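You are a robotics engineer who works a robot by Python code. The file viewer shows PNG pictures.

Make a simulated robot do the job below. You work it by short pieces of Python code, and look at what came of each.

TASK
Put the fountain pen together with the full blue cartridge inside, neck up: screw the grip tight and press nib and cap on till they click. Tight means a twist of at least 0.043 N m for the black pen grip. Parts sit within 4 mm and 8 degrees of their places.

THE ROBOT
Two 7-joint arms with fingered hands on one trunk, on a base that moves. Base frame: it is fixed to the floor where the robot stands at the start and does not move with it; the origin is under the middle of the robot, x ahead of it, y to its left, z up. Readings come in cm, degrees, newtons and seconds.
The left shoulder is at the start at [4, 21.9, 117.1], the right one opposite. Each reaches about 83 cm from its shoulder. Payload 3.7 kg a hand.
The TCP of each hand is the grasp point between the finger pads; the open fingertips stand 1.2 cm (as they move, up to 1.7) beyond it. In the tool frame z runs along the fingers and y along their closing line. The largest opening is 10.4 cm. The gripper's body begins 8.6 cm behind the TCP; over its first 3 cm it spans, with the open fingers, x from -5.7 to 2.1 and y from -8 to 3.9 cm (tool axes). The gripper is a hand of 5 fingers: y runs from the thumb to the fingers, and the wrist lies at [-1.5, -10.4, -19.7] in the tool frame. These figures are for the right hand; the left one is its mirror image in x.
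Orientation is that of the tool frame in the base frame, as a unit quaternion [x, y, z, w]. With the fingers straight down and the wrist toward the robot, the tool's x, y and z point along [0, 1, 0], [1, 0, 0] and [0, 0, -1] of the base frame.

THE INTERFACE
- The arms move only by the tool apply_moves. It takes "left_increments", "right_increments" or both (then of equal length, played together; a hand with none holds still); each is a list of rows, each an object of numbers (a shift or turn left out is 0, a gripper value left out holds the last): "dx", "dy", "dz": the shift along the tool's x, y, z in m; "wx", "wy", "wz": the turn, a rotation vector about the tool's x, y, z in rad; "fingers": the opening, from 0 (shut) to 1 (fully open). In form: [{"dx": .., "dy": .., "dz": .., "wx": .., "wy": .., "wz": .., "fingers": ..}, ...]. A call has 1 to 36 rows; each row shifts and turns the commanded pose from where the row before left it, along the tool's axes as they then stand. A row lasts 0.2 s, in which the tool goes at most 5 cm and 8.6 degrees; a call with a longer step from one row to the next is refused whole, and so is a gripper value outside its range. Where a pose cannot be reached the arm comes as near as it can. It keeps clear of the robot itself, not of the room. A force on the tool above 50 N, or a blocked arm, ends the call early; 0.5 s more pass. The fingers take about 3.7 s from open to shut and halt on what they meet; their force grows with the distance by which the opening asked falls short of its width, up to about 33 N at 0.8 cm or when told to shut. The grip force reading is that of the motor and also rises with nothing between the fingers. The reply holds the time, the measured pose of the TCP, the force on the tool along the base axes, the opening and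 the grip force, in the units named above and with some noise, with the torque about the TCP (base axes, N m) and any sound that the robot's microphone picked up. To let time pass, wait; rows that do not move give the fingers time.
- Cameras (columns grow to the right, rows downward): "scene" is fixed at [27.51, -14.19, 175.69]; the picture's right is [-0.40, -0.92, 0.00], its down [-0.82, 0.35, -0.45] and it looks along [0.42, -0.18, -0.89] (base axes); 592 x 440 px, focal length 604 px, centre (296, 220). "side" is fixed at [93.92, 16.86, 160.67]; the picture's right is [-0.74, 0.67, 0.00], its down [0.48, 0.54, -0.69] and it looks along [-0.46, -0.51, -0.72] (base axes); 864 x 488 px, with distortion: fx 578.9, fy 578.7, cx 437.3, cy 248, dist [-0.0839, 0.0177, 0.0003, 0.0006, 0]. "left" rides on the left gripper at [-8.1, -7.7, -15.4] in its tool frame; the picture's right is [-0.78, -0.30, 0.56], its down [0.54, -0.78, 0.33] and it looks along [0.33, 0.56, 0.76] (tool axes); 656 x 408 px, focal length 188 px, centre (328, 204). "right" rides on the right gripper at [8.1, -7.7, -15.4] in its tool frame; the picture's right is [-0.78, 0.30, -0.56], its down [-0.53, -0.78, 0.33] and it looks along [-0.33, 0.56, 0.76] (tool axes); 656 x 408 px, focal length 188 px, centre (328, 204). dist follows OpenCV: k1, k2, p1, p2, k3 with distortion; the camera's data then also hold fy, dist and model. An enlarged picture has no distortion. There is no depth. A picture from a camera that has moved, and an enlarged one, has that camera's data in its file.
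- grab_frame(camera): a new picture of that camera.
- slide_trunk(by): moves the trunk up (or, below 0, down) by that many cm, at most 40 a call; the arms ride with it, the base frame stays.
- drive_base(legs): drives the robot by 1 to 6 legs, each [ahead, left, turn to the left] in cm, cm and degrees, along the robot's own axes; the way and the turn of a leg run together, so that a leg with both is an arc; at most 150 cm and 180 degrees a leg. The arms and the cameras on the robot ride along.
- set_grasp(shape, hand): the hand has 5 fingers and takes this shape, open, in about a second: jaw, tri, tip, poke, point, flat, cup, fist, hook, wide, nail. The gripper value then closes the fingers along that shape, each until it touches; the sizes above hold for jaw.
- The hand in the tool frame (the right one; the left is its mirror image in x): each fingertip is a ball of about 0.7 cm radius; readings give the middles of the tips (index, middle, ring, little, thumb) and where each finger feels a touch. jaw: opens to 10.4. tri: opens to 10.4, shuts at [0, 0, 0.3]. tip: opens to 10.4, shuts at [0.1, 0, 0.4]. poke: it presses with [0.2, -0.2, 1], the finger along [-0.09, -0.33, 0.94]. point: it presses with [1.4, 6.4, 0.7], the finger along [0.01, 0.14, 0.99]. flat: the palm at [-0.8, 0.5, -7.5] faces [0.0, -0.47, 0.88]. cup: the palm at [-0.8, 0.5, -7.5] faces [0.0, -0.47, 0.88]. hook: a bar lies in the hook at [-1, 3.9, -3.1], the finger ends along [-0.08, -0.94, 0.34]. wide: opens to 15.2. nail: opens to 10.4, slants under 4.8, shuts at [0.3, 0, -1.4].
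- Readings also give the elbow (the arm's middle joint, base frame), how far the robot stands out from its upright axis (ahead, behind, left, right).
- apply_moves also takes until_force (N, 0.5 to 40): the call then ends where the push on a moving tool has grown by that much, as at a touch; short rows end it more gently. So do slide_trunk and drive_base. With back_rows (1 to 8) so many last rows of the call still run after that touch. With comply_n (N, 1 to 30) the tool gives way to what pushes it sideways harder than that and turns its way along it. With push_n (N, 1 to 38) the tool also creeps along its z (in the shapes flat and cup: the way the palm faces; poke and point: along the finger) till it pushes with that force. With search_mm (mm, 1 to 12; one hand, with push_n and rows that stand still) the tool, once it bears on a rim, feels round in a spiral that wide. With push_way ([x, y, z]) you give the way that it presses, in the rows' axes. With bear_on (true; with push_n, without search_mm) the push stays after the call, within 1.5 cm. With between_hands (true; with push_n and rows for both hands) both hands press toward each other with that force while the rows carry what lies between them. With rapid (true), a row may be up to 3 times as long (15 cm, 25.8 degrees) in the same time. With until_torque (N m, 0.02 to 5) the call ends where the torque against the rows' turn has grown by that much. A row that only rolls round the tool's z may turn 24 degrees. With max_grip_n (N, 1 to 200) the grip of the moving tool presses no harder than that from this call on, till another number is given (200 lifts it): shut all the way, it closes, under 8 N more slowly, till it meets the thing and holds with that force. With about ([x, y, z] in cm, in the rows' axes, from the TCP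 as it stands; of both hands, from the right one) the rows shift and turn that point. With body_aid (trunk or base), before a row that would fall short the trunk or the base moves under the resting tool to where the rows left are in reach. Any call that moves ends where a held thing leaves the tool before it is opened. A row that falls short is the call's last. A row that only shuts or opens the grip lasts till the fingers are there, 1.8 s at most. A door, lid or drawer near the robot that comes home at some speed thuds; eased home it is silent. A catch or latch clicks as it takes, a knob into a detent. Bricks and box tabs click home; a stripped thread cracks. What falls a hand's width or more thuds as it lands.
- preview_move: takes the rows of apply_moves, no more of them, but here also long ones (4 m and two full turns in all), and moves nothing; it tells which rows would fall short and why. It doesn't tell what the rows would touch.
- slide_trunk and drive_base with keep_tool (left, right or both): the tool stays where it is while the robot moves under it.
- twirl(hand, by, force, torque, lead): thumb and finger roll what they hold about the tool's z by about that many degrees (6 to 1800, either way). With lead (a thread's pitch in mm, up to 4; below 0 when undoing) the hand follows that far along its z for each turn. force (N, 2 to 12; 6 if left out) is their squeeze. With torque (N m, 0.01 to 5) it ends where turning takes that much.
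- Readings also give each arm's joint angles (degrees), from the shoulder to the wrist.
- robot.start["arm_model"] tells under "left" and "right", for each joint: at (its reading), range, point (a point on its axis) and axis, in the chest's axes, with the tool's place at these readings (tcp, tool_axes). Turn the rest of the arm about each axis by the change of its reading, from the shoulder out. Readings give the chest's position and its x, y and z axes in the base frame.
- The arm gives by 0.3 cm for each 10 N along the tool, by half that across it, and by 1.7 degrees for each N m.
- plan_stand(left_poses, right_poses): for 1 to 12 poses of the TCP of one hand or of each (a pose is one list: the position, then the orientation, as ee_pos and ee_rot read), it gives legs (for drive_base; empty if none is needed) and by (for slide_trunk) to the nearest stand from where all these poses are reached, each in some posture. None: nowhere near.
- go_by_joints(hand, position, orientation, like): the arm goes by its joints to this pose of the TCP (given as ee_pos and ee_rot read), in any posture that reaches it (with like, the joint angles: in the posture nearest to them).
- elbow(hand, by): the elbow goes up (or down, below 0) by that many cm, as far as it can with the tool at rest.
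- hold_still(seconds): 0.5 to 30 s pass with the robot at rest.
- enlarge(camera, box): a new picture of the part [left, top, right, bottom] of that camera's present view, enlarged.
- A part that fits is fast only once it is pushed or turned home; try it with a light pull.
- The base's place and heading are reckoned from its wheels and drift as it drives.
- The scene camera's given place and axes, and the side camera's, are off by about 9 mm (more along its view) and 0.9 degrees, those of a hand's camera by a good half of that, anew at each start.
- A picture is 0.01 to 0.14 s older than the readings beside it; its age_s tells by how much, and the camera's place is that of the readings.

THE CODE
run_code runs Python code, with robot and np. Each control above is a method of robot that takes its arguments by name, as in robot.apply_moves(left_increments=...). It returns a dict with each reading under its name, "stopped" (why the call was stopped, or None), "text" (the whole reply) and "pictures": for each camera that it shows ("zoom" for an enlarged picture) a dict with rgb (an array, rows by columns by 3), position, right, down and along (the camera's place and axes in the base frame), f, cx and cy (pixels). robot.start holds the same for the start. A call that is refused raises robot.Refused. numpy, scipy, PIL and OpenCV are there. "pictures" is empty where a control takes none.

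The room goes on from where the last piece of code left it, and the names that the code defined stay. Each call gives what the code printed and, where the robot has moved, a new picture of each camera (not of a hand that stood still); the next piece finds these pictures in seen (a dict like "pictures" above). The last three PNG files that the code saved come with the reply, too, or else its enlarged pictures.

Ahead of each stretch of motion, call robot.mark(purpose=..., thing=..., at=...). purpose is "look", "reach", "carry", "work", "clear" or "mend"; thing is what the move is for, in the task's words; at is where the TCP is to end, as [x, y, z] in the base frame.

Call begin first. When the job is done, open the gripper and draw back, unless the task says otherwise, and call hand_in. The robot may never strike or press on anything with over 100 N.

Request:
begin()

```text
The code runs in /workdir/runs/start0.
t: 0.0
left_ee_pos: [58.94, 3.06, 111.76]
left_ee_rot: [0.707, 0.707, -0.001, 0.0]
left_force: [0.4, 0.0, 0.6]
left_moment: [0.03, -0.02, -0.01]
left_opening: 10.37
left_finger_force: 0.0
left_shape: jaw
left_fingertips: [[-0.63, 5.78, 0.34], [1.03, 5.92, 0.39], [2.78, 6.06, 0.01], [4.29, 5.74, -1.9], [-0.04, -5.94, 0.27]]
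left_joint angles: [94.7, 15.1, -68.9, 79.0, 57.2, -94.1, 56.9]
left_elbow: [34.83, 28.38, 120.07]
right_ee_pos: [38.33, -38.69, 115.48]
right_ee_rot: [0.707, 0.707, 0.0, 0.0]
right_force: [-1.0, -0.5, 0.1]
right_moment: [-0.02, 0.05, -0.01]
right_opening: 10.38
right_finger_force: 0.1
right_shape: jaw
right_fingertips: [[0.55, 5.79, 0.27], [-1.1, 5.95, 0.43], [-2.78, 5.9, -0.03], [-4.32, 5.76, -1.87], [-0.03, -5.95, 0.2]]
right_joint angles: [56.5, 77.0, -10.5, 118.1, 83.4, -104.0, 30.6]
right_elbow: [11.31, -52.6, 114.49]
trunk travel left (down, up): [-40.7, 6.4]
robot x, y, heading: [-0.19, -0.06, -0.1]
stands out: [66.5, 33.8, 35.6, 60.2]
chest position: [0.13, -0.14, 117.0]
chest axes: [[1.0, 0.0, -0.0021], [0.0, 1.0, 0.0017], [0.0021, -0.0017, 1.0]]
at 0 s; pictures: scene, right, left, side
```

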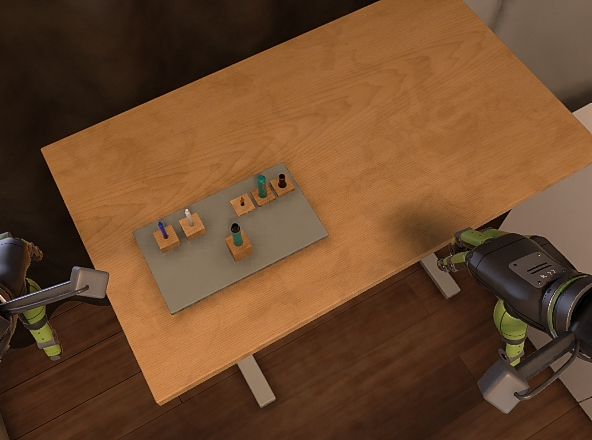

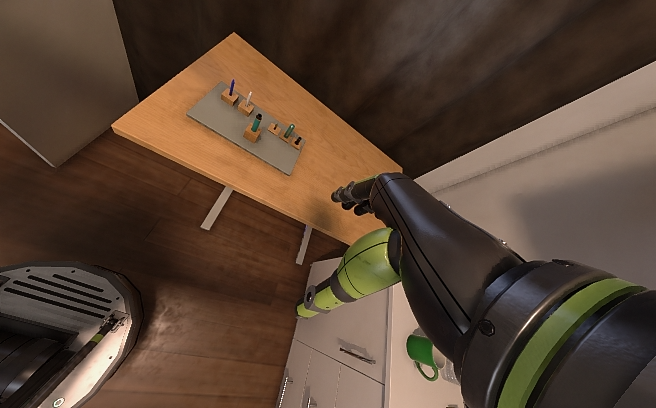

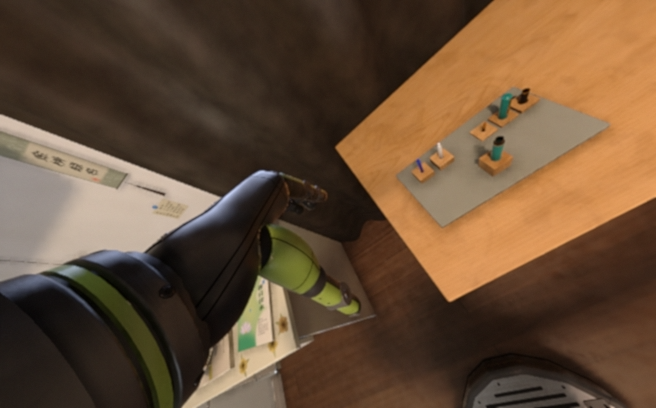

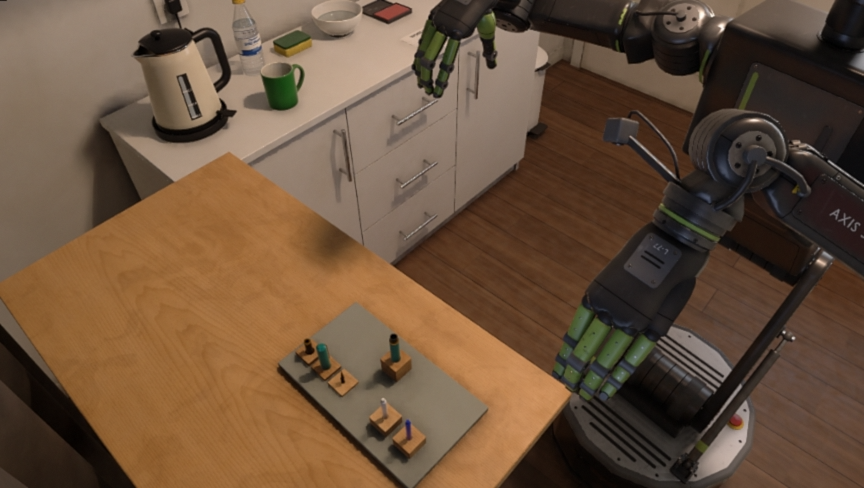

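```python
from PIL import Image
import json
print(robot.start.keys())
for k,p in robot.start['pictures'].items():
    print(k,{a:b for a,b in p.items() if a!='rgb'})
print(robot.start['arm_model'])
z1=robot.enlarge(camera='scene',box=[140,160,320,290])
z2=robot.enlarge(camera='side',box=[280,320,450,470])
for z in (z1,z2):
    p=z['pictures']['zoom']; print(z['text']); print({a:b for a,b in p.items() if a!='rgb'},p['rgb'].shape)
```

```text
dict_keys(['stopped', 'text', 't', 'left_ee_pos', 'left_ee_rot', 'left_force', 'left_moment', 'left_opening', 'left_finger_force', 'left_shape', 'left_fingertips', 'left_joint angles', 'left_elbow', 'right_ee_pos', 'right_ee_rot', 'right_force', 'right_moment', 'right_opening', 'right_finger_force', 'right_shape', 'right_fingertips', 'right_joint angles', 'right_elbow', 'trunk travel left (down, up)', 'robot x, y, heading', 'stands out', 'chest position', 'chest axes', 'pictures', 'arm_model'])
scene {'position': array([ 27.51, -14.19, 175.69]), 'right': array([-0.3963, -0.9181,  0.    ]), 'down': array([-0.8181,  0.3531, -0.4539]), 'along': array([ 0.4167, -0.1799, -0.891 ]), 'f': 604.4, 'cx': 296.0, 'cy': 220.0, 'age_s': 0.03}
right {'position': array([ 30.56, -30.68, 130.98]), 'right': array([ 0.2966, -0.7762,  0.5564]), 'down': array([-0.7772, -0.5347, -0.3318]), 'along': array([ 0.555 , -0.334 , -0.7619]), 'f': 187.6, 'cx': 328.0, 'cy': 204.0, 'age_s': 0.037}
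left {'position': array([ 51.19,  -4.9 , 127.21]), 'right': array([-0.2956, -0.7772, -0.5556]), 'down': array([-0.778 ,  0.5333, -0.3321]), 'along': array([ 0.5543,  0.334 , -0.7623]), 'f': 187.6, 'cx': 328.0, 'cy': 204.0, 'age_s': 0.028}
side {'position': array([ 93.92,  16.86, 160.67]), 'right': array([-0.7429,  0.6694,  0.    ]), 'down': array([ 0.485 ,  0.5382, -0.6893]), 'along': array([-0.4614, -0.5121, -0.7245]), 'f': 578.9, 'cx': 437.3, 'cy': 248.0, 'fy': 578.7, 'dist': array([-0.0839,  0.0177,  0.0003,  0.0006,  0.    ]), 'model': 'radial', 'age_s': 0.027}
{'left': {'at': [94.69, 15.13, -68.91, 79.02, 57.23, -94.13, 56.87], 'range': [[-66.0, 170.0], [-23.0, 147.0], [-147.0, 147.0], [2.0, 144.0], [-164.0, 164.0], [-115.0, 115.0], [-172.0, 172.0]], 'point': [[3.76, 15.26, 0.04], [3.76, 22.11, 0.03], [12.91, 24.6, 0.8], [34.69, 28.6, 3.34], [40.17, 21.64, 7.0], [47.98, 5.04, 14.75], [51.3, 5.03, 10.36]], 'axis': [[0.0, -1.0, 0.0017], [-0.0839, 0.0017, 0.9965], [-0.9619, -0.2612, -0.0805], [0.1719, -0.349, -0.9212], [-0.3919, 0.8338, -0.3889], [-0.667, -0.5487, -0.5041], [-0.6039, 0.0016, 0.7971]], 'slides': [False, False, False, False, False, False, False], 'tcp': [58.47, 3.5, -4.95], 'tool_axes': [[-0.001, 1.0, -0.0029], [1.0, 0.001, 0.0026], [0.0026, -0.0029, -1.0]]}, 'right': {'at': [56.52, 77.02, -10.47, 118.11, 83.4, -103.99, 30.63], 'range': [[-66.0, 170.0], [-23.0, 147.0], [-147.0, 147.0], [2.0, 144.0], [-164.0, 164.0], [-115.0, 115.0], [-172.0, 172.0]], 'point': [[3.76, -14.86, 0.09], [3.76, -21.71, 0.1], [5.54, -30.99, -1.06], [11.08, -52.55, -2.31], [16.93, -49.57, 4.67], [27.26, -39.69, 18.53], [30.59, -39.7, 14.15]], 'axis': [[0.0, -1.0, 0.0017], [-0.55, -0.0014, -0.8352], [0.1876, -0.9747, -0.1218], [-0.7004, -0.2197, 0.6791], [0.5191, 0.4963, 0.6959],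 [0.4062, -0.8596, 0.3101], [0.6042, -0.0019, -0.7968]], 'slides': [False, False, False, False, False, False, False], 'tcp': [37.77, -38.24, -1.17], 'tool_axes': [[-0.0002, 1.0, -0.0026], [1.0, 0.0002, 0.003], [0.003, -0.0026, -1.0]]}}
3.29 times; it has an f, cx and cy of its own
{'position': array([ 27.51, -14.19, 175.69]), 'right': array([-0.3963, -0.9181,  0.    ]), 'down': array([-0.8181,  0.3531, -0.4539]), 'along': array([ 0.4167, -0.1799, -0.891 ]), 'f': 1988.0, 'cx': 513.1, 'cy': 203.6, 'age_s': 0.03} (440, 592, 3)
3.16 times; it has an f, cx and cy of its own
{'position': array([ 93.92,  16.86, 160.67]), 'right': array([-0.7429,  0.6694,  0.    ]), 'down': array([ 0.485 ,  0.5382, -0.6893]), 'along': array([-0.4614, -0.5121, -0.7245]), 'f': 1827.3, 'cx': 664.7, 'cy': -227.7, 'age_s': 0.027} (486, 864, 3)
at 0 s; pictures: 002_zoom.png, 003_zoom.png
```

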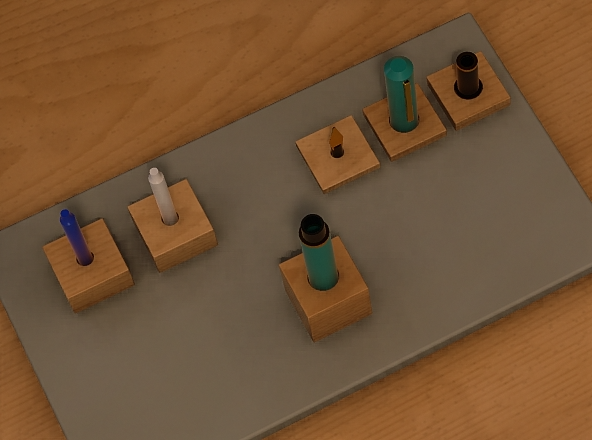

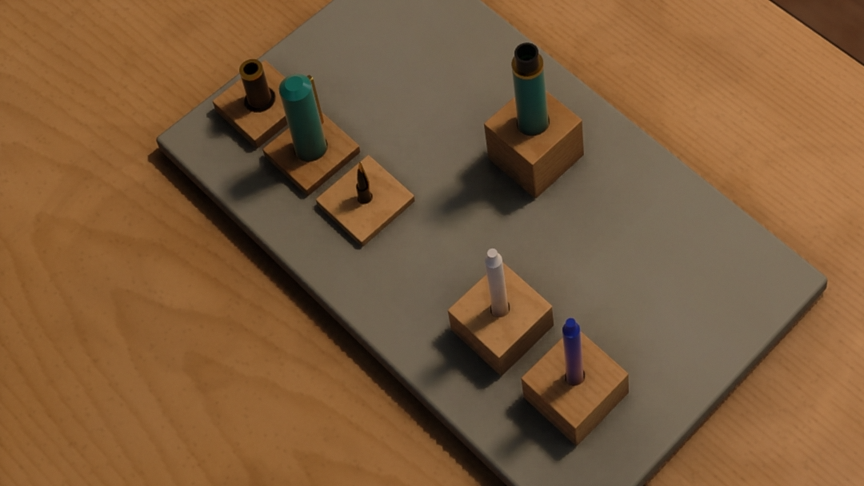

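```python
Z={}
def zoom(name,cam,box):
    z=robot.enlarge(camera=cam,box=box); p=z['pictures']['zoom']; Z[name]=p
    print(name,z['text'],p['rgb'].shape,p['f'],p['cx'],p['cy'])
    return p
zoom('sc_a','scene',[214,160,312,233]);
zoom('sd_a','side',[280,322,424,403]);
zoom('sc_b','scene',[145,195,258,270]);
```

```text
sc_a 6.03 times; it has an f, cx and cy of its own (440, 592, 3) 3643.2 494.9 361.6
sd_a 5.87 times; it has an f, cx and cy of its own (486, 864, 3) 3398.1 938.7 -435.1
sc_b 5.24 times; it has an f, cx and cy of its own (440, 592, 3) 3166.7 791.1 154.5
at 0 s; pictures: 004_zoom.png, 005_zoom.png, 006_zoom.png
```

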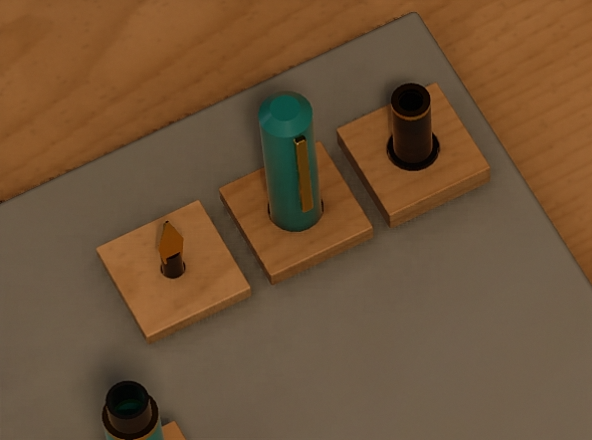

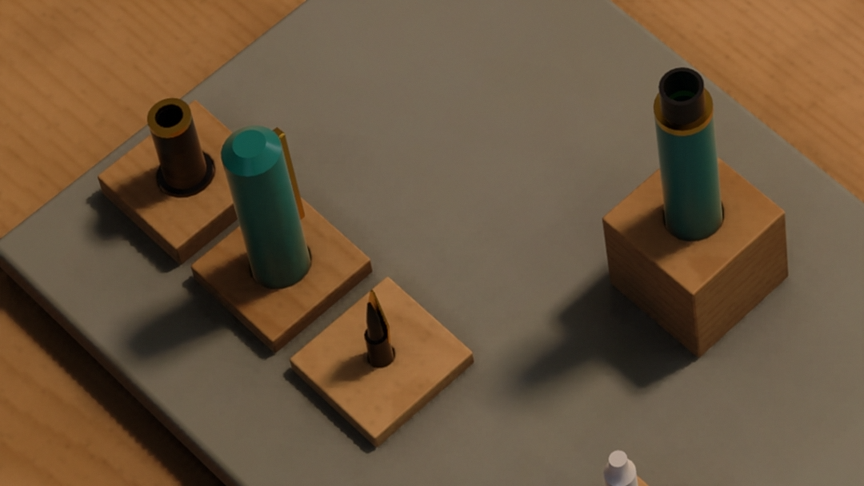

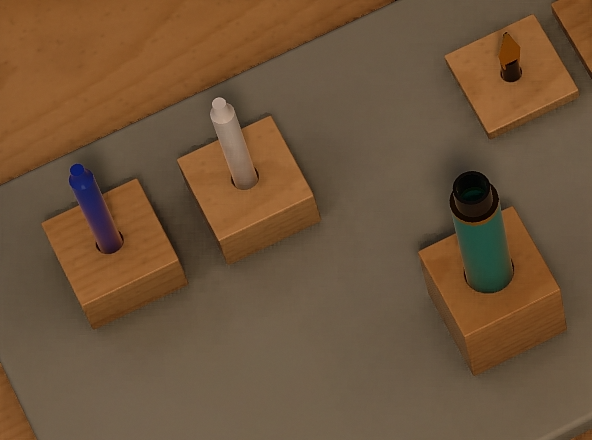

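```python
zoom('sd_b','side',[330,385,474,466]);
zoom('l_a','left',[405,80,555,185]);
zoom('r_a','right',[205,70,325,155]);
```

```text
sd_b 5.82 times; it has an f, cx and cy of its own (486, 864, 3) 3369.8 641.3 -801.7
l_a 3.88 times; it has an f, cx and cy of its own (408, 656, 3) 728.8 -262.6 481.8
r_a 4.80 times; it has an f, cx and cy of its own (408, 656, 3) 900.3 630.4 643.2
at 0 s; pictures: 007_zoom.png, 008_zoom.png, 009_zoom.png
```

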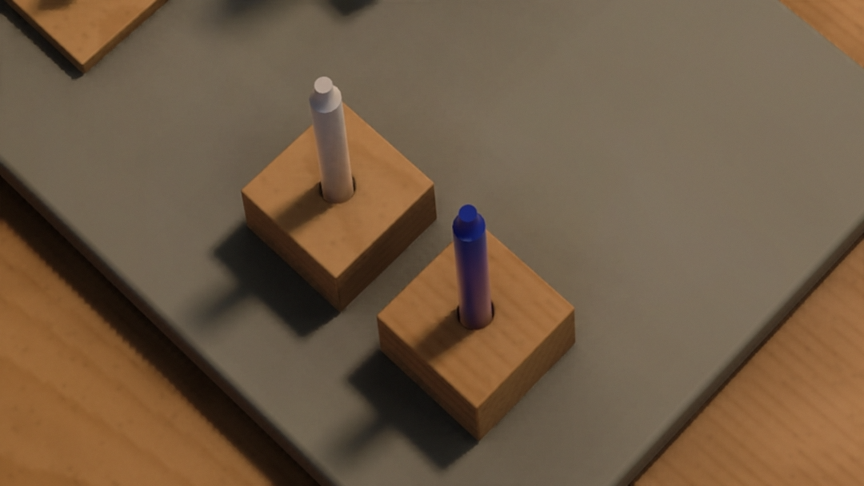

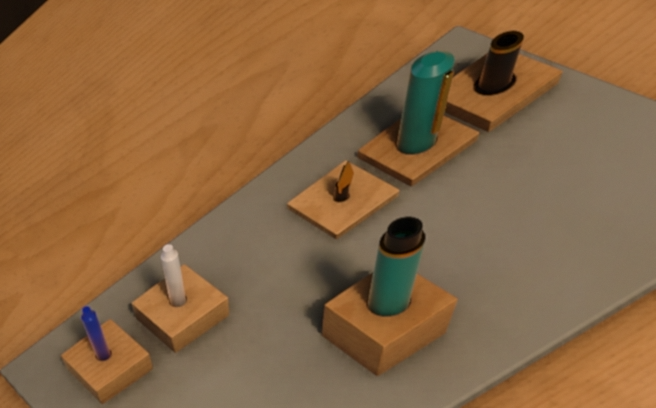

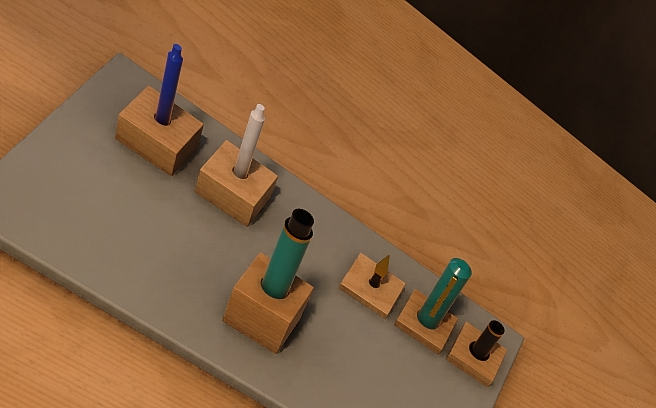

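```python
from scipy.optimize import least_squares
from scipy.spatial.transform import Rotation as Rot
def ray(p,uv):
    d=p['along']+p['right']*(uv[0]-p['cx'])/p['f']+p['down']*(uv[1]-p['cy'])/p.get('fy',p['f'])
    return np.array(p['position'],float),d/np.linalg.norm(d)
def tri(obs):
    A=np.zeros((3,3));b=np.zeros(3);rs=[]
    for n,uv in obs.items():
        o,d=ray(Z[n],uv);M=np.eye(3)-np.outer(d,d);A+=M;b+=M@o;rs.append((o,M))
    X=np.linalg.solve(A,b)
    return X,[round(float(np.linalg.norm(M@(X-o))),2) for o,M in rs]
OBS={
'barrel_top':dict(sc_a=(127.5,399),sd_a=(681,83),l_a=(404.5,227),r_a=(303,217)),
'blue_top':dict(sc_b=(77,170),sd_b=(468,213),l_a=(88,310),r_a=(177,46)),
'white_top':dict(sc_b=(219,103),sd_b=(323,85),l_a=(168.5,248),r_a=(260,106.5)),
'grip_top':dict(sc_a=(410.5,99),sd_a=(169.5,114.5),l_a=(508,39),r_a=(496,326)),
'cap_top':dict(sc_a=(286,106),sd_a=(249,143),l_a=(433,59),r_a=(460,263)),
'nib_tip':dict(sc_a=(167,221),sd_a=(372,291),l_a=(346,161),r_a=(388,255)),
}
for k,o in OBS.items():
    X,r=tri(o);print(k,X.round(2),r)
def crop(name,box,s,out):
    im=Image.fromarray(Z[name]['rgb']).crop(box); im=im.resize((im.width*s,im.height*s),Image.BICUBIC); im.save(out)
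```

```text
barrel_top [ 67.59 -21.5   94.31] [0.64, 0.16, 0.64, 0.03]
blue_top [ 73.7  -11.3   92.36] [0.6, 0.09, 0.65, 0.11]
white_top [ 74.16 -15.82  92.33] [0.63, 0.12, 0.65, 0.08]
grip_top [ 75.67 -32.44  89.07] [0.72, 0.15, 0.69, 0.06]
cap_top [ 75.35 -28.69  91.6 ] [0.75, 0.16, 0.69, 0.11]
nib_tip [ 74.85 -24.9   88.96] [0.68, 0.17, 0.65, 0.01]
at 0 s; pictures: none, as the robot has not moved
```

```python
for k,p in robot.start['pictures'].items(): Z[k+'0']=p
zoom('sd_lh','side',[520,270,720,420]);
zoom('sd_rh','side',[390,0,560,110]);
zoom('sc_rh','scene',[420,200,592,420]);
```

```text
sd_lh 3.15 times; it has an f, cx and cy of its own (486, 864, 3) 1822.1 -155.1 -69.5
sd_rh 4.26 times; it has an f, cx and cy of its own (486, 864, 3) 2465.9 268.4 1077.3
sc_rh 2.00 times; it has an f, cx and cy of its own (440, 592, 3) 1208.9 0.0 40.0
at 0 s; pictures: 010_zoom.png, 011_zoom.png, 012_zoom.png
```

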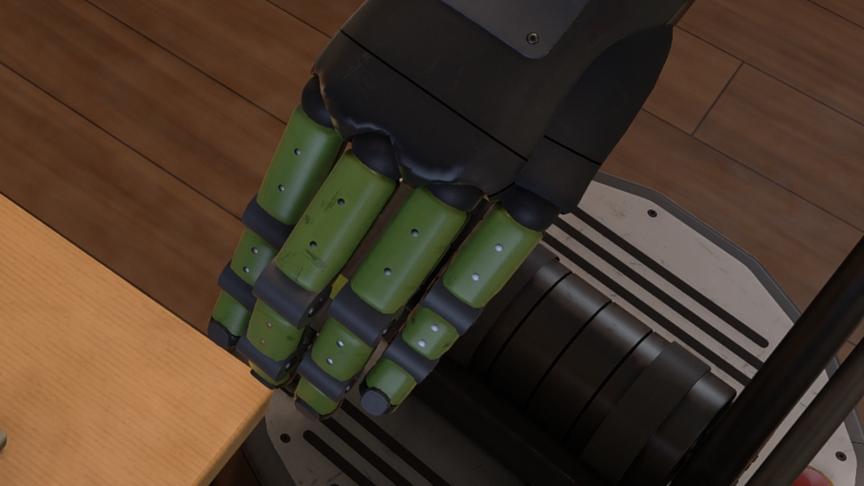

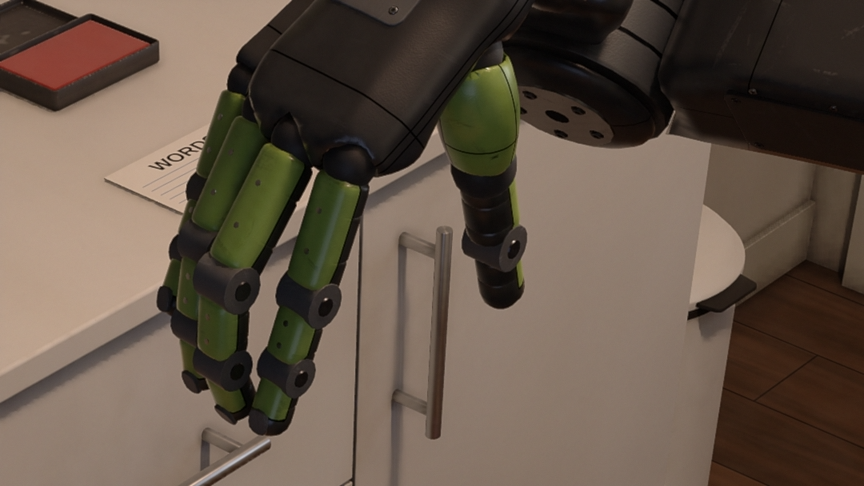

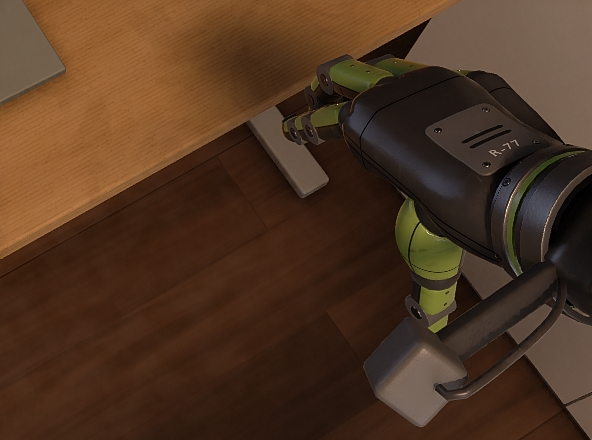

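```python
crop('scene0',(0,0,592,440),2,'a.png');crop('left0',(0,0,656,408),2,'b.png');crop('right0',(0,0,656,408),2,'c.png')
```

```text
at 0 s; pictures: a.png, b.png, c.png
```

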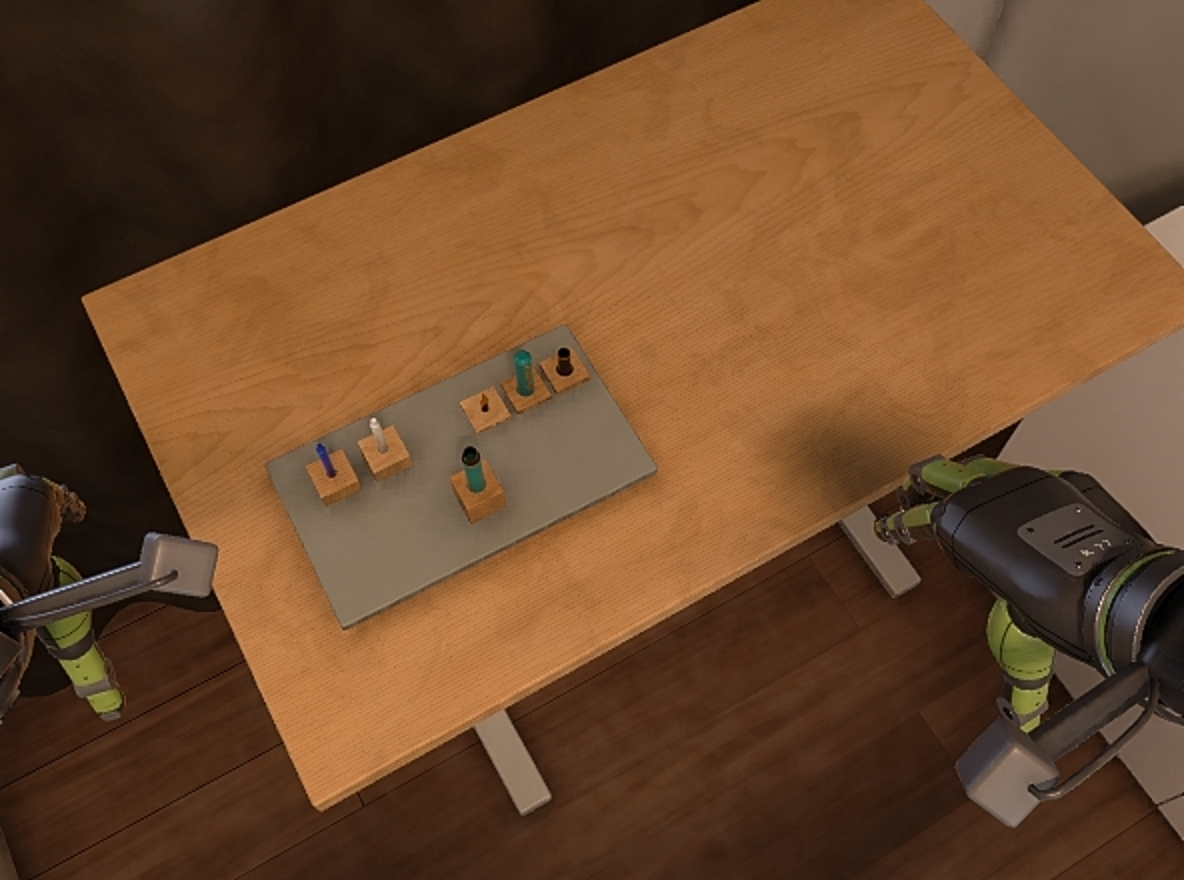

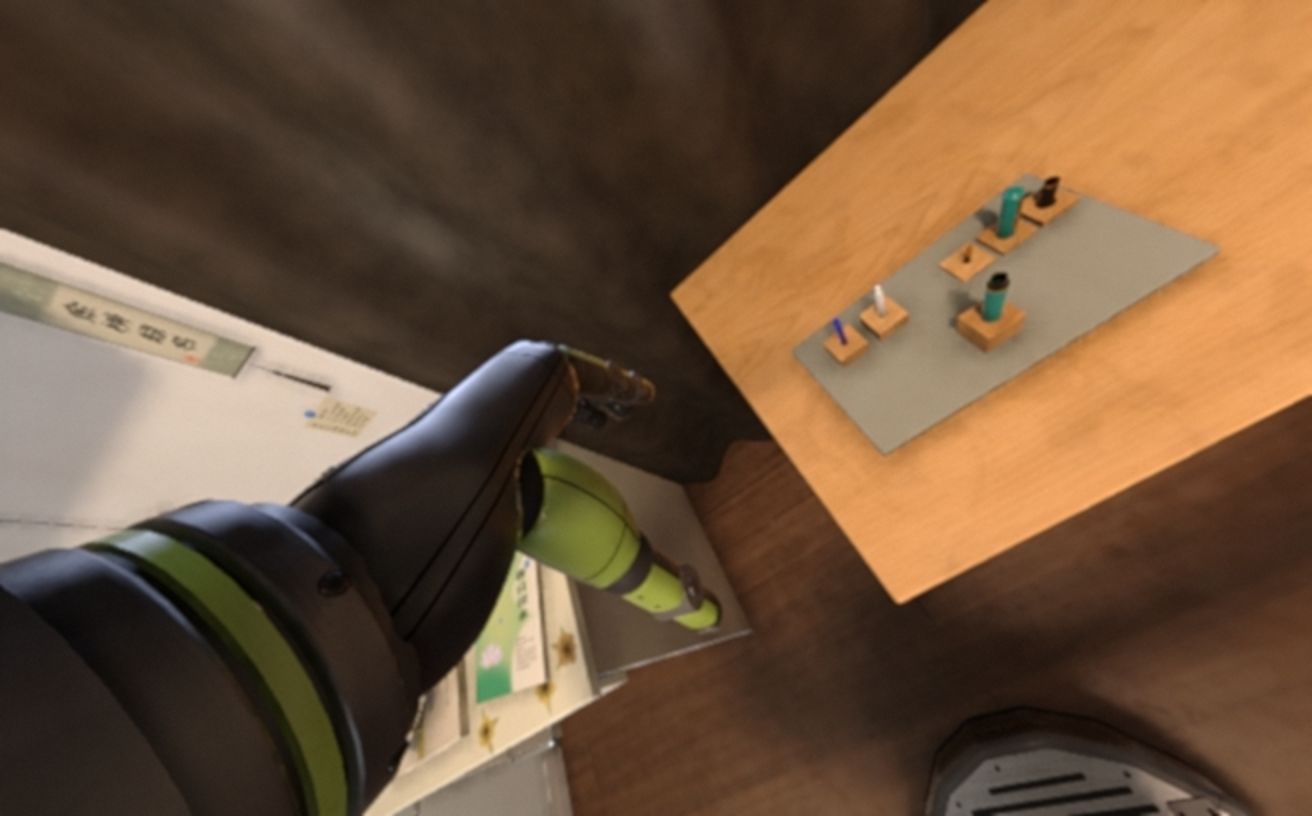

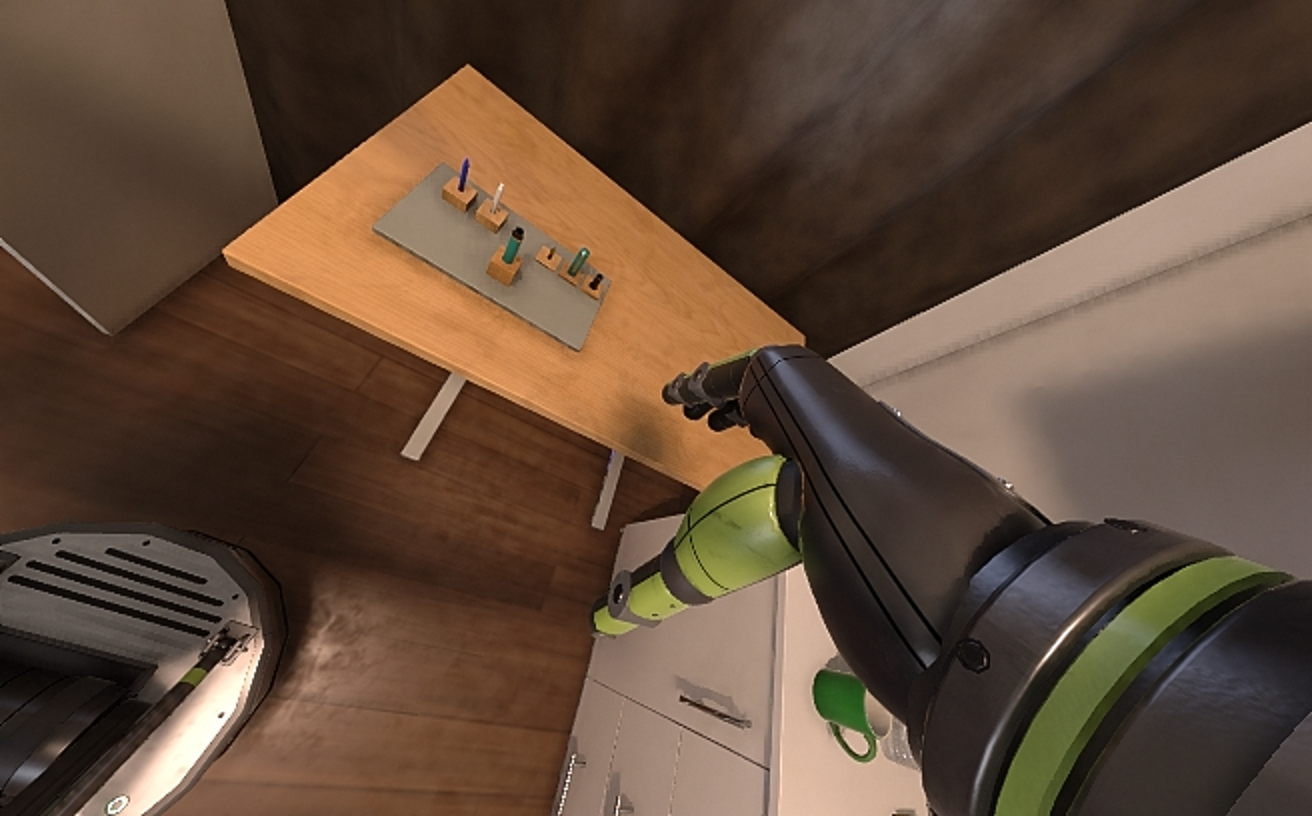

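```python
CAM={'scene0':'scene','side0':'side','left0':'left','right0':'right'}
def camof(n):
    if n in CAM: return CAM[n]
    return {'sc':'scene','sd':'side','l':'left','r':'right'}[n.split('_')[0]]
CN=['scene','side','left','right']
CORR={c:np.zeros(6) for c in CN}
def campose(n,corr=None):
    p=Z[n];c=(corr or CORR)[camof(n)]
    R=np.stack([p['right'],p['down'],p['along']],1)
    return np.array(p['position'])+R@c[:3], R@Rot.from_rotvec(c[3:]).as_matrix()
def proj(n,X,corr=None):
    p=Z[n];o,R=campose(n,corr);v=(np.asarray(X,float)-o)@R
    x=v[...,0]/v[...,2];y=v[...,1]/v[...,2]
    if 'dist' in p:
        k1,k2,p1,p2,k3=p['dist'];r2=x*x+y*y;g=1+k1*r2+k2*r2*r2+k3*r2**3
        x,y=x*g+2*p1*x*y+p2*(r2+2*x*x),y*g+p1*(r2+2*y*y)+2*p2*x*y
    return np.stack([p['cx']+p['f']*x,p['cy']+p.get('fy',p['f'])*y],-1)
import cv2
def rayn(n,uv):
    p=Z[n];o,R=campose(n)
    x,y=(uv[0]-p['cx'])/p['f'],(uv[1]-p['cy'])/p.get('fy',p['f'])
    if 'dist' in p:
        x,y=cv2.undistortPoints(np.array([[[x,y]]],float),np.eye(3),np.array(p['dist']))[0,0]
    d=R@np.array([x,y,1]);return o,d/np.linalg.norm(d)
def tri(obs):
    A=np.zeros((3,3));b=np.zeros(3);rs=[]
    for n,uv in obs.items():
        o,d=rayn(n,uv);M=np.eye(3)-np.outer(d,d);A+=M;b+=M@o;rs.append((o,M))
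    X=np.linalg.solve(A,b)
    return X,[round(float(np.linalg.norm(M@(X-o))),2) for o,M in rs]
def onz(n,uv,z):
    o,d=rayn(n,uv);return o+d*(z-o[2])/d[2]
def pose(r,h): return np.array(r[h+'_ee_pos'],float),Rot.from_quat(r[h+'_ee_rot'])
def tips(r,h):
    p,R=pose(r,h);return p+R.apply(np.array(r[h+'_fingertips']))
OBS.update({
'TNL':dict(scene0=(158.5,403.5),left0=(449.5,300.5),right0=(111.5,125),sd_lh=(272,391)),
'TFL':dict(scene0=(41,148.5),left0=(335.5,147),right0=(234,32.5)),
'MNL':dict(scene0=(171.5,312.5),left0=(442.5,226),right0=(186.5,114),side0=(487,408)),
'MNR':dict(scene0=(328,233.5),left0=(609.5,124),right0=(290,174),side0=(358,302)),
'MFR':dict(sc_a=(416,12),l_a=(458,27),r_a=(523,338),side0=(278,364)),
'MFL':dict(scene0=(132.5,232),l_a=(2,371),r_a=(120,53)),
'bb+-':dict(sd_a=(603,219),sc_b=(513,208),r_a=(314,287)),
'bb++':dict(sd_a=(696,293),sc_b=(419,252),l_a=(324,305),r_a=(260,253)),
'bb-+':dict(sd_a=(785,213),sc_b=(470,335),l_a=(382,344),r_a=(232,289)),
'bb--':dict(sc_b=(564,293),l_a=(458,298),r_a=(289,322)),
'nb+-':dict(sd_a=(290,361),sc_a=(199,202),l_a=(344,160),r_a=(406,283)),
'nb++':dict(sd_a=(377,440),sc_a=(97,250),l_a=(288,203),r_a=(361,252)),
'nb-+':dict(sd_a=(473,354),sc_a=(149,338),l_a=(336,234),r_a=(340,282)),
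'nb--':dict(sd_a=(387,278),sc_a=(250,288),l_a=(399,191),r_a=(386,313)),
'cb+-':dict(sd_b=(378,317),sc_b=(137,180),r_a=(204,123)),
'cb++':dict(sd_b=(477,406),sc_b=(42,223),l_a=(62,356),r_a=(148,86)),
'cb-+':dict(sd_b=(574,309),sc_b=(84,306),l_a=(100,389),r_a=(118,115)),
'cb--':dict(sc_b=(180,262),l_a=(150,354),r_a=(176,151)),
})
S=robot.start
KNOWN=[('sd_rh',(500,287),tips(S,'right')[4],6),('sd_rh',(270,418),tips(S,'right')[0],7),('sd_lh',(224,329),tips(S,'left')[0],10),
       ('right0',(304,310),tips(S,'right')[4],2),('right0',(337,197.5),tips(S,'right')[0],2),('left0',(352,305.5),tips(S,'left')[4],2),('left0',(322,195.5),tips(S,'left')[0],2)]
LEVEL=[['TNL','TFL'],['MNL','MNR','MFR','MFL'],['bb+-','bb++','bb-+','bb--'],['nb+-','nb++','nb-+','nb--'],['cb+-','cb++','cb-+','cb--'],['blue_top','white_top']]
P={}
def BA(verbose=True):
    names=list(OBS)
    x0=np.concatenate([CORR[c] for c in CN]+[tri(OBS[k])[0] for k in names])
    def res(x):
        corr={c:x[6*i:6*i+6] for i,c in enumerate(CN)};X=dict(zip(names,x[24:].reshape(-1,3)));r=[]
        for c in CN:
            s=1 if c in('scene','side') else .55
            r+=list(corr[c]/(s*np.array([.5,.5,.9,.009,.009,.009])))
        for k in names:
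            for n,uv in OBS[k].items(): r+=list((proj(n,X[k],corr)-uv)/(0.7 if n.endswith('0') and n in CAM else 1.5))
        for n,uv,Xk,s in KNOWN: r+=list((proj(n,Xk,corr)-uv)/s)
        for g in LEVEL:
            z=np.array([X[k][2] for k in g]);r+=list((z-z.mean())/0.04)
        return np.array(r)
    s=least_squares(res,x0,loss='soft_l1')
    for i,c in enumerate(CN): CORR[c]=s.x[6*i:6*i+6]
    P.update(dict(zip(names,s.x[24:].reshape(-1,3))))
    if verbose:
        for c in CN: print(c,CORR[c][:3].round(2),np.degrees(CORR[c][3:]).round(2))
        for k in names: print(k,P[k].round(2),[round(float(np.linalg.norm(proj(n,P[k])-uv)),1) for n,uv in OBS[k].items()])
        for n,uv,Xk,s_ in KNOWN: print(n,(proj(n,Xk)-uv).round(1))
    return s
s=BA()
print('feet',onz('scene0',(269,403),3),onz('right0',(205,228),3),onz('scene0',(454,294),3))
print('tableNR',onz('side0',(229,152),P['TNL'][2]))
print('cab floor',onz('side0',(400,262),5),onz('side0',(522,160),8),onz('right0',(311,264),5),onz('right0',(276,400),5))
```

```text
scene [-0.27  0.51  1.12] [-0.11 -0.09  0.33]
side [-0.12 -0.07  0.63] [-0.07  0.17 -0.02]
left [-0.01 -0.49 -0.42] [ 0.07 -0.39 -0.23]
right [ 0.01 -0.49  0.12] [ 0.07 -0.16 -0.26]
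barrel_top [ 67.46 -21.23  94.83] [0.7, 0.9, 0.6, 1.1]
blue_top [ 73.53 -11.16  92.85] [0.5, 0.1, 1.3, 0.3]
white_top [ 73.96 -15.62  92.85] [0.5, 0.1, 0.5, 0.2]
grip_top [ 75.41 -31.96  89.71] [0.6, 0.4, 1.4, 0.6]
cap_top [ 75.11 -28.31  92.19] [1.2, 0.1, 0.8, 2.6]
nib_tip [ 74.6  -24.55  89.59] [0.1, 0.5, 1.1, 1.1]
TNL [50.37 -1.72 84.68] [0.7, 0.3, 1.2, 1.3]
TFL [100.79   3.93  84.69] [0.2, 0.3, 0.2]
MNL [61.95 -7.94 86.16] [0.4, 0.3, 1.0, 0.3]
MNR [ 64.35 -35.34  86.19] [0.9, 0.3, 1.0, 1.8]
MFR [ 79.99 -33.97  86.16] [0.5, 1.6, 0.5, 1.0]
MFL [77.46 -6.42 86.17] [0.4, 1.1, 0.7]
bb+- [ 69.14 -22.63  89.25] [0.5, 1.5, 1.1]
bb++ [ 68.82 -19.51  89.27] [1.3, 1.3, 1.6, 1.6]
bb-+ [ 65.76 -19.83  89.24] [1.2, 3.8, 2.6, 2.8]
bb-- [ 65.95 -22.95  89.26] [1.9, 1.4, 1.4]
nb+- [ 76.45 -25.95  86.72] [0.3, 1.8, 1.1, 1.2]
nb++ [ 76.13 -22.82  86.72] [1.0, 0.4, 1.1, 1.5]
nb-+ [ 73.02 -23.13  86.73] [0.1, 1.0, 0.7, 1.1]
nb-- [ 73.32 -26.24  86.73] [1.2, 0.6, 1.1, 1.2]
cb+- [ 75.21 -12.57  88.04] [0.2, 0.6, 1.4]
cb++ [74.9  -9.48 88.06] [0.7, 1.4, 1.2, 0.8]
cb-+ [71.81 -9.78 88.03] [0.9, 0.3, 2.5, 1.1]
cb-- [ 72.04 -12.88  88.06] [0.5, 0.2, 2.2]
sd_rh [0.1 1.5]
sd_rh [ 0.  -4.1]
sd_lh [10.9 -6.7]
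right0 [ 0.3 -2.2]
right0 [ 0.3 -0.3]
left0 [ 0.8 -1.4]
left0 [-0.3  1.3]
feet [ 58.75421435 -18.66079669   3.        ] [ 59.26173357 -18.6634833    3.        ] [ 65.86133793 -81.46974964   3.        ]
tableNR [ 59.74497735 -88.19847198  84.68413464]
cab floor [  9.25828914 -96.48385116   5.        ] [ -65.01541336 -104.74425364    8.        ] [ 69.38732795 -89.89472863   5.        ] [ -2.79697731 -98.31112689   5.        ]
at 0 s; pictures: none, as the robot has not moved
```

```python
from PIL import ImageDraw
def view(n,center,half,circles=(),pts=(),size=600,gamma=0.7,segs=()):
    """crop round a 3D point (half in cm), with overlays"""
    p=Z[n];c=proj(n,center);o,R=campose(n);d=((np.asarray(center)-o)@R)[2];h=half*p['f']/d
    s=size/(2*h);M=np.array([[s,0,-(c[0]-h)*s+0.5*s-0.5],[0,s,-(c[1]-h)*s+0.5*s-0.5]])
    im=cv2.warpAffine(p['rgb'],M,(size,size),flags=cv2.INTER_CUBIC)
    im=(255*(im/255.)**gamma).astype(np.uint8);I=Image.fromarray(im);D=ImageDraw.Draw(I)
    T=lambda X:(proj(n,X)-(c-h))*s
    for cc in circles:
        X,r=cc[0],cc[1];a=np.linspace(0,2*np.pi,37)
        ring=np.stack([r*np.cos(a),r*np.sin(a),0*a],1)
        if len(cc)>2: ring=Rot.align_vectors([cc[2]],[[0,0,1]])[0].apply(ring)
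        for q in T(np.asarray(X)+ring): D.ellipse([q[0]-.8,q[1]-.8,q[0]+.8,q[1]+.8],fill=(255,0,255))
    for X in pts:
        q=T(X);D.line([q[0]-5,q[1],q[0]+5,q[1]],fill=(255,0,0));D.line([q[0],q[1]-5,q[0],q[1]+5],fill=(255,0,0))
    for A,B in segs:
        D.line(list(T(A))+list(T(B)),fill=(0,255,255))
    D.text((3,3),f"{n} o=({c[0]-h:.1f},{c[1]-h:.1f}) s={s:.3f}",fill=(255,255,0))
    VW[n]=(c-h,s)
    return I
VW={}
def sheet(ims,out,cols=None):
    cols=cols or len(ims);w,h=ims[0].size;rows=(len(ims)+cols-1)//cols
    S_=Image.new('RGB',(w*cols,h*rows))
    for i,I in enumerate(ims): S_.paste(I,((i%cols)*w,(i//cols)*h))
    S_.save(out)
def at(k,z): return np.array([P[k][0],P[k][1],z])
B=P['barrel_top']
cb=[(B,.52),(B,.40),(at('barrel_top',94.0),.68),(at('barrel_top',89.25),.72)]
sheet([view(n,at('barrel_top',92.3),3,cb) for n in('sd_a','sc_b','r_a')],'a.png')
G=P['grip_top'];cg=[(G,.55),(G,.3),(at('grip_top',87.1),.75),(P['cap_top'],.4),(at('cap_top',91.8),.75),(at('cap_top',87),.8)]
sheet([view(n,[75.3,-30.1,89],3.6,cg) for n in('sd_a','sc_a','r_a')],'b.png')
cn=[(at('nib_tip',86.73)+[.13,0,0],.33),(at('nib_tip',87.6)+[.13,0,0],.28)]
sheet([view(n,at('nib_tip',88),2,cn,[P['nib_tip']]) for n in('sd_a','sc_a','r_a')],'c.png')
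```

```text
at 0 s; pictures: a.png, b.png, c.png
```

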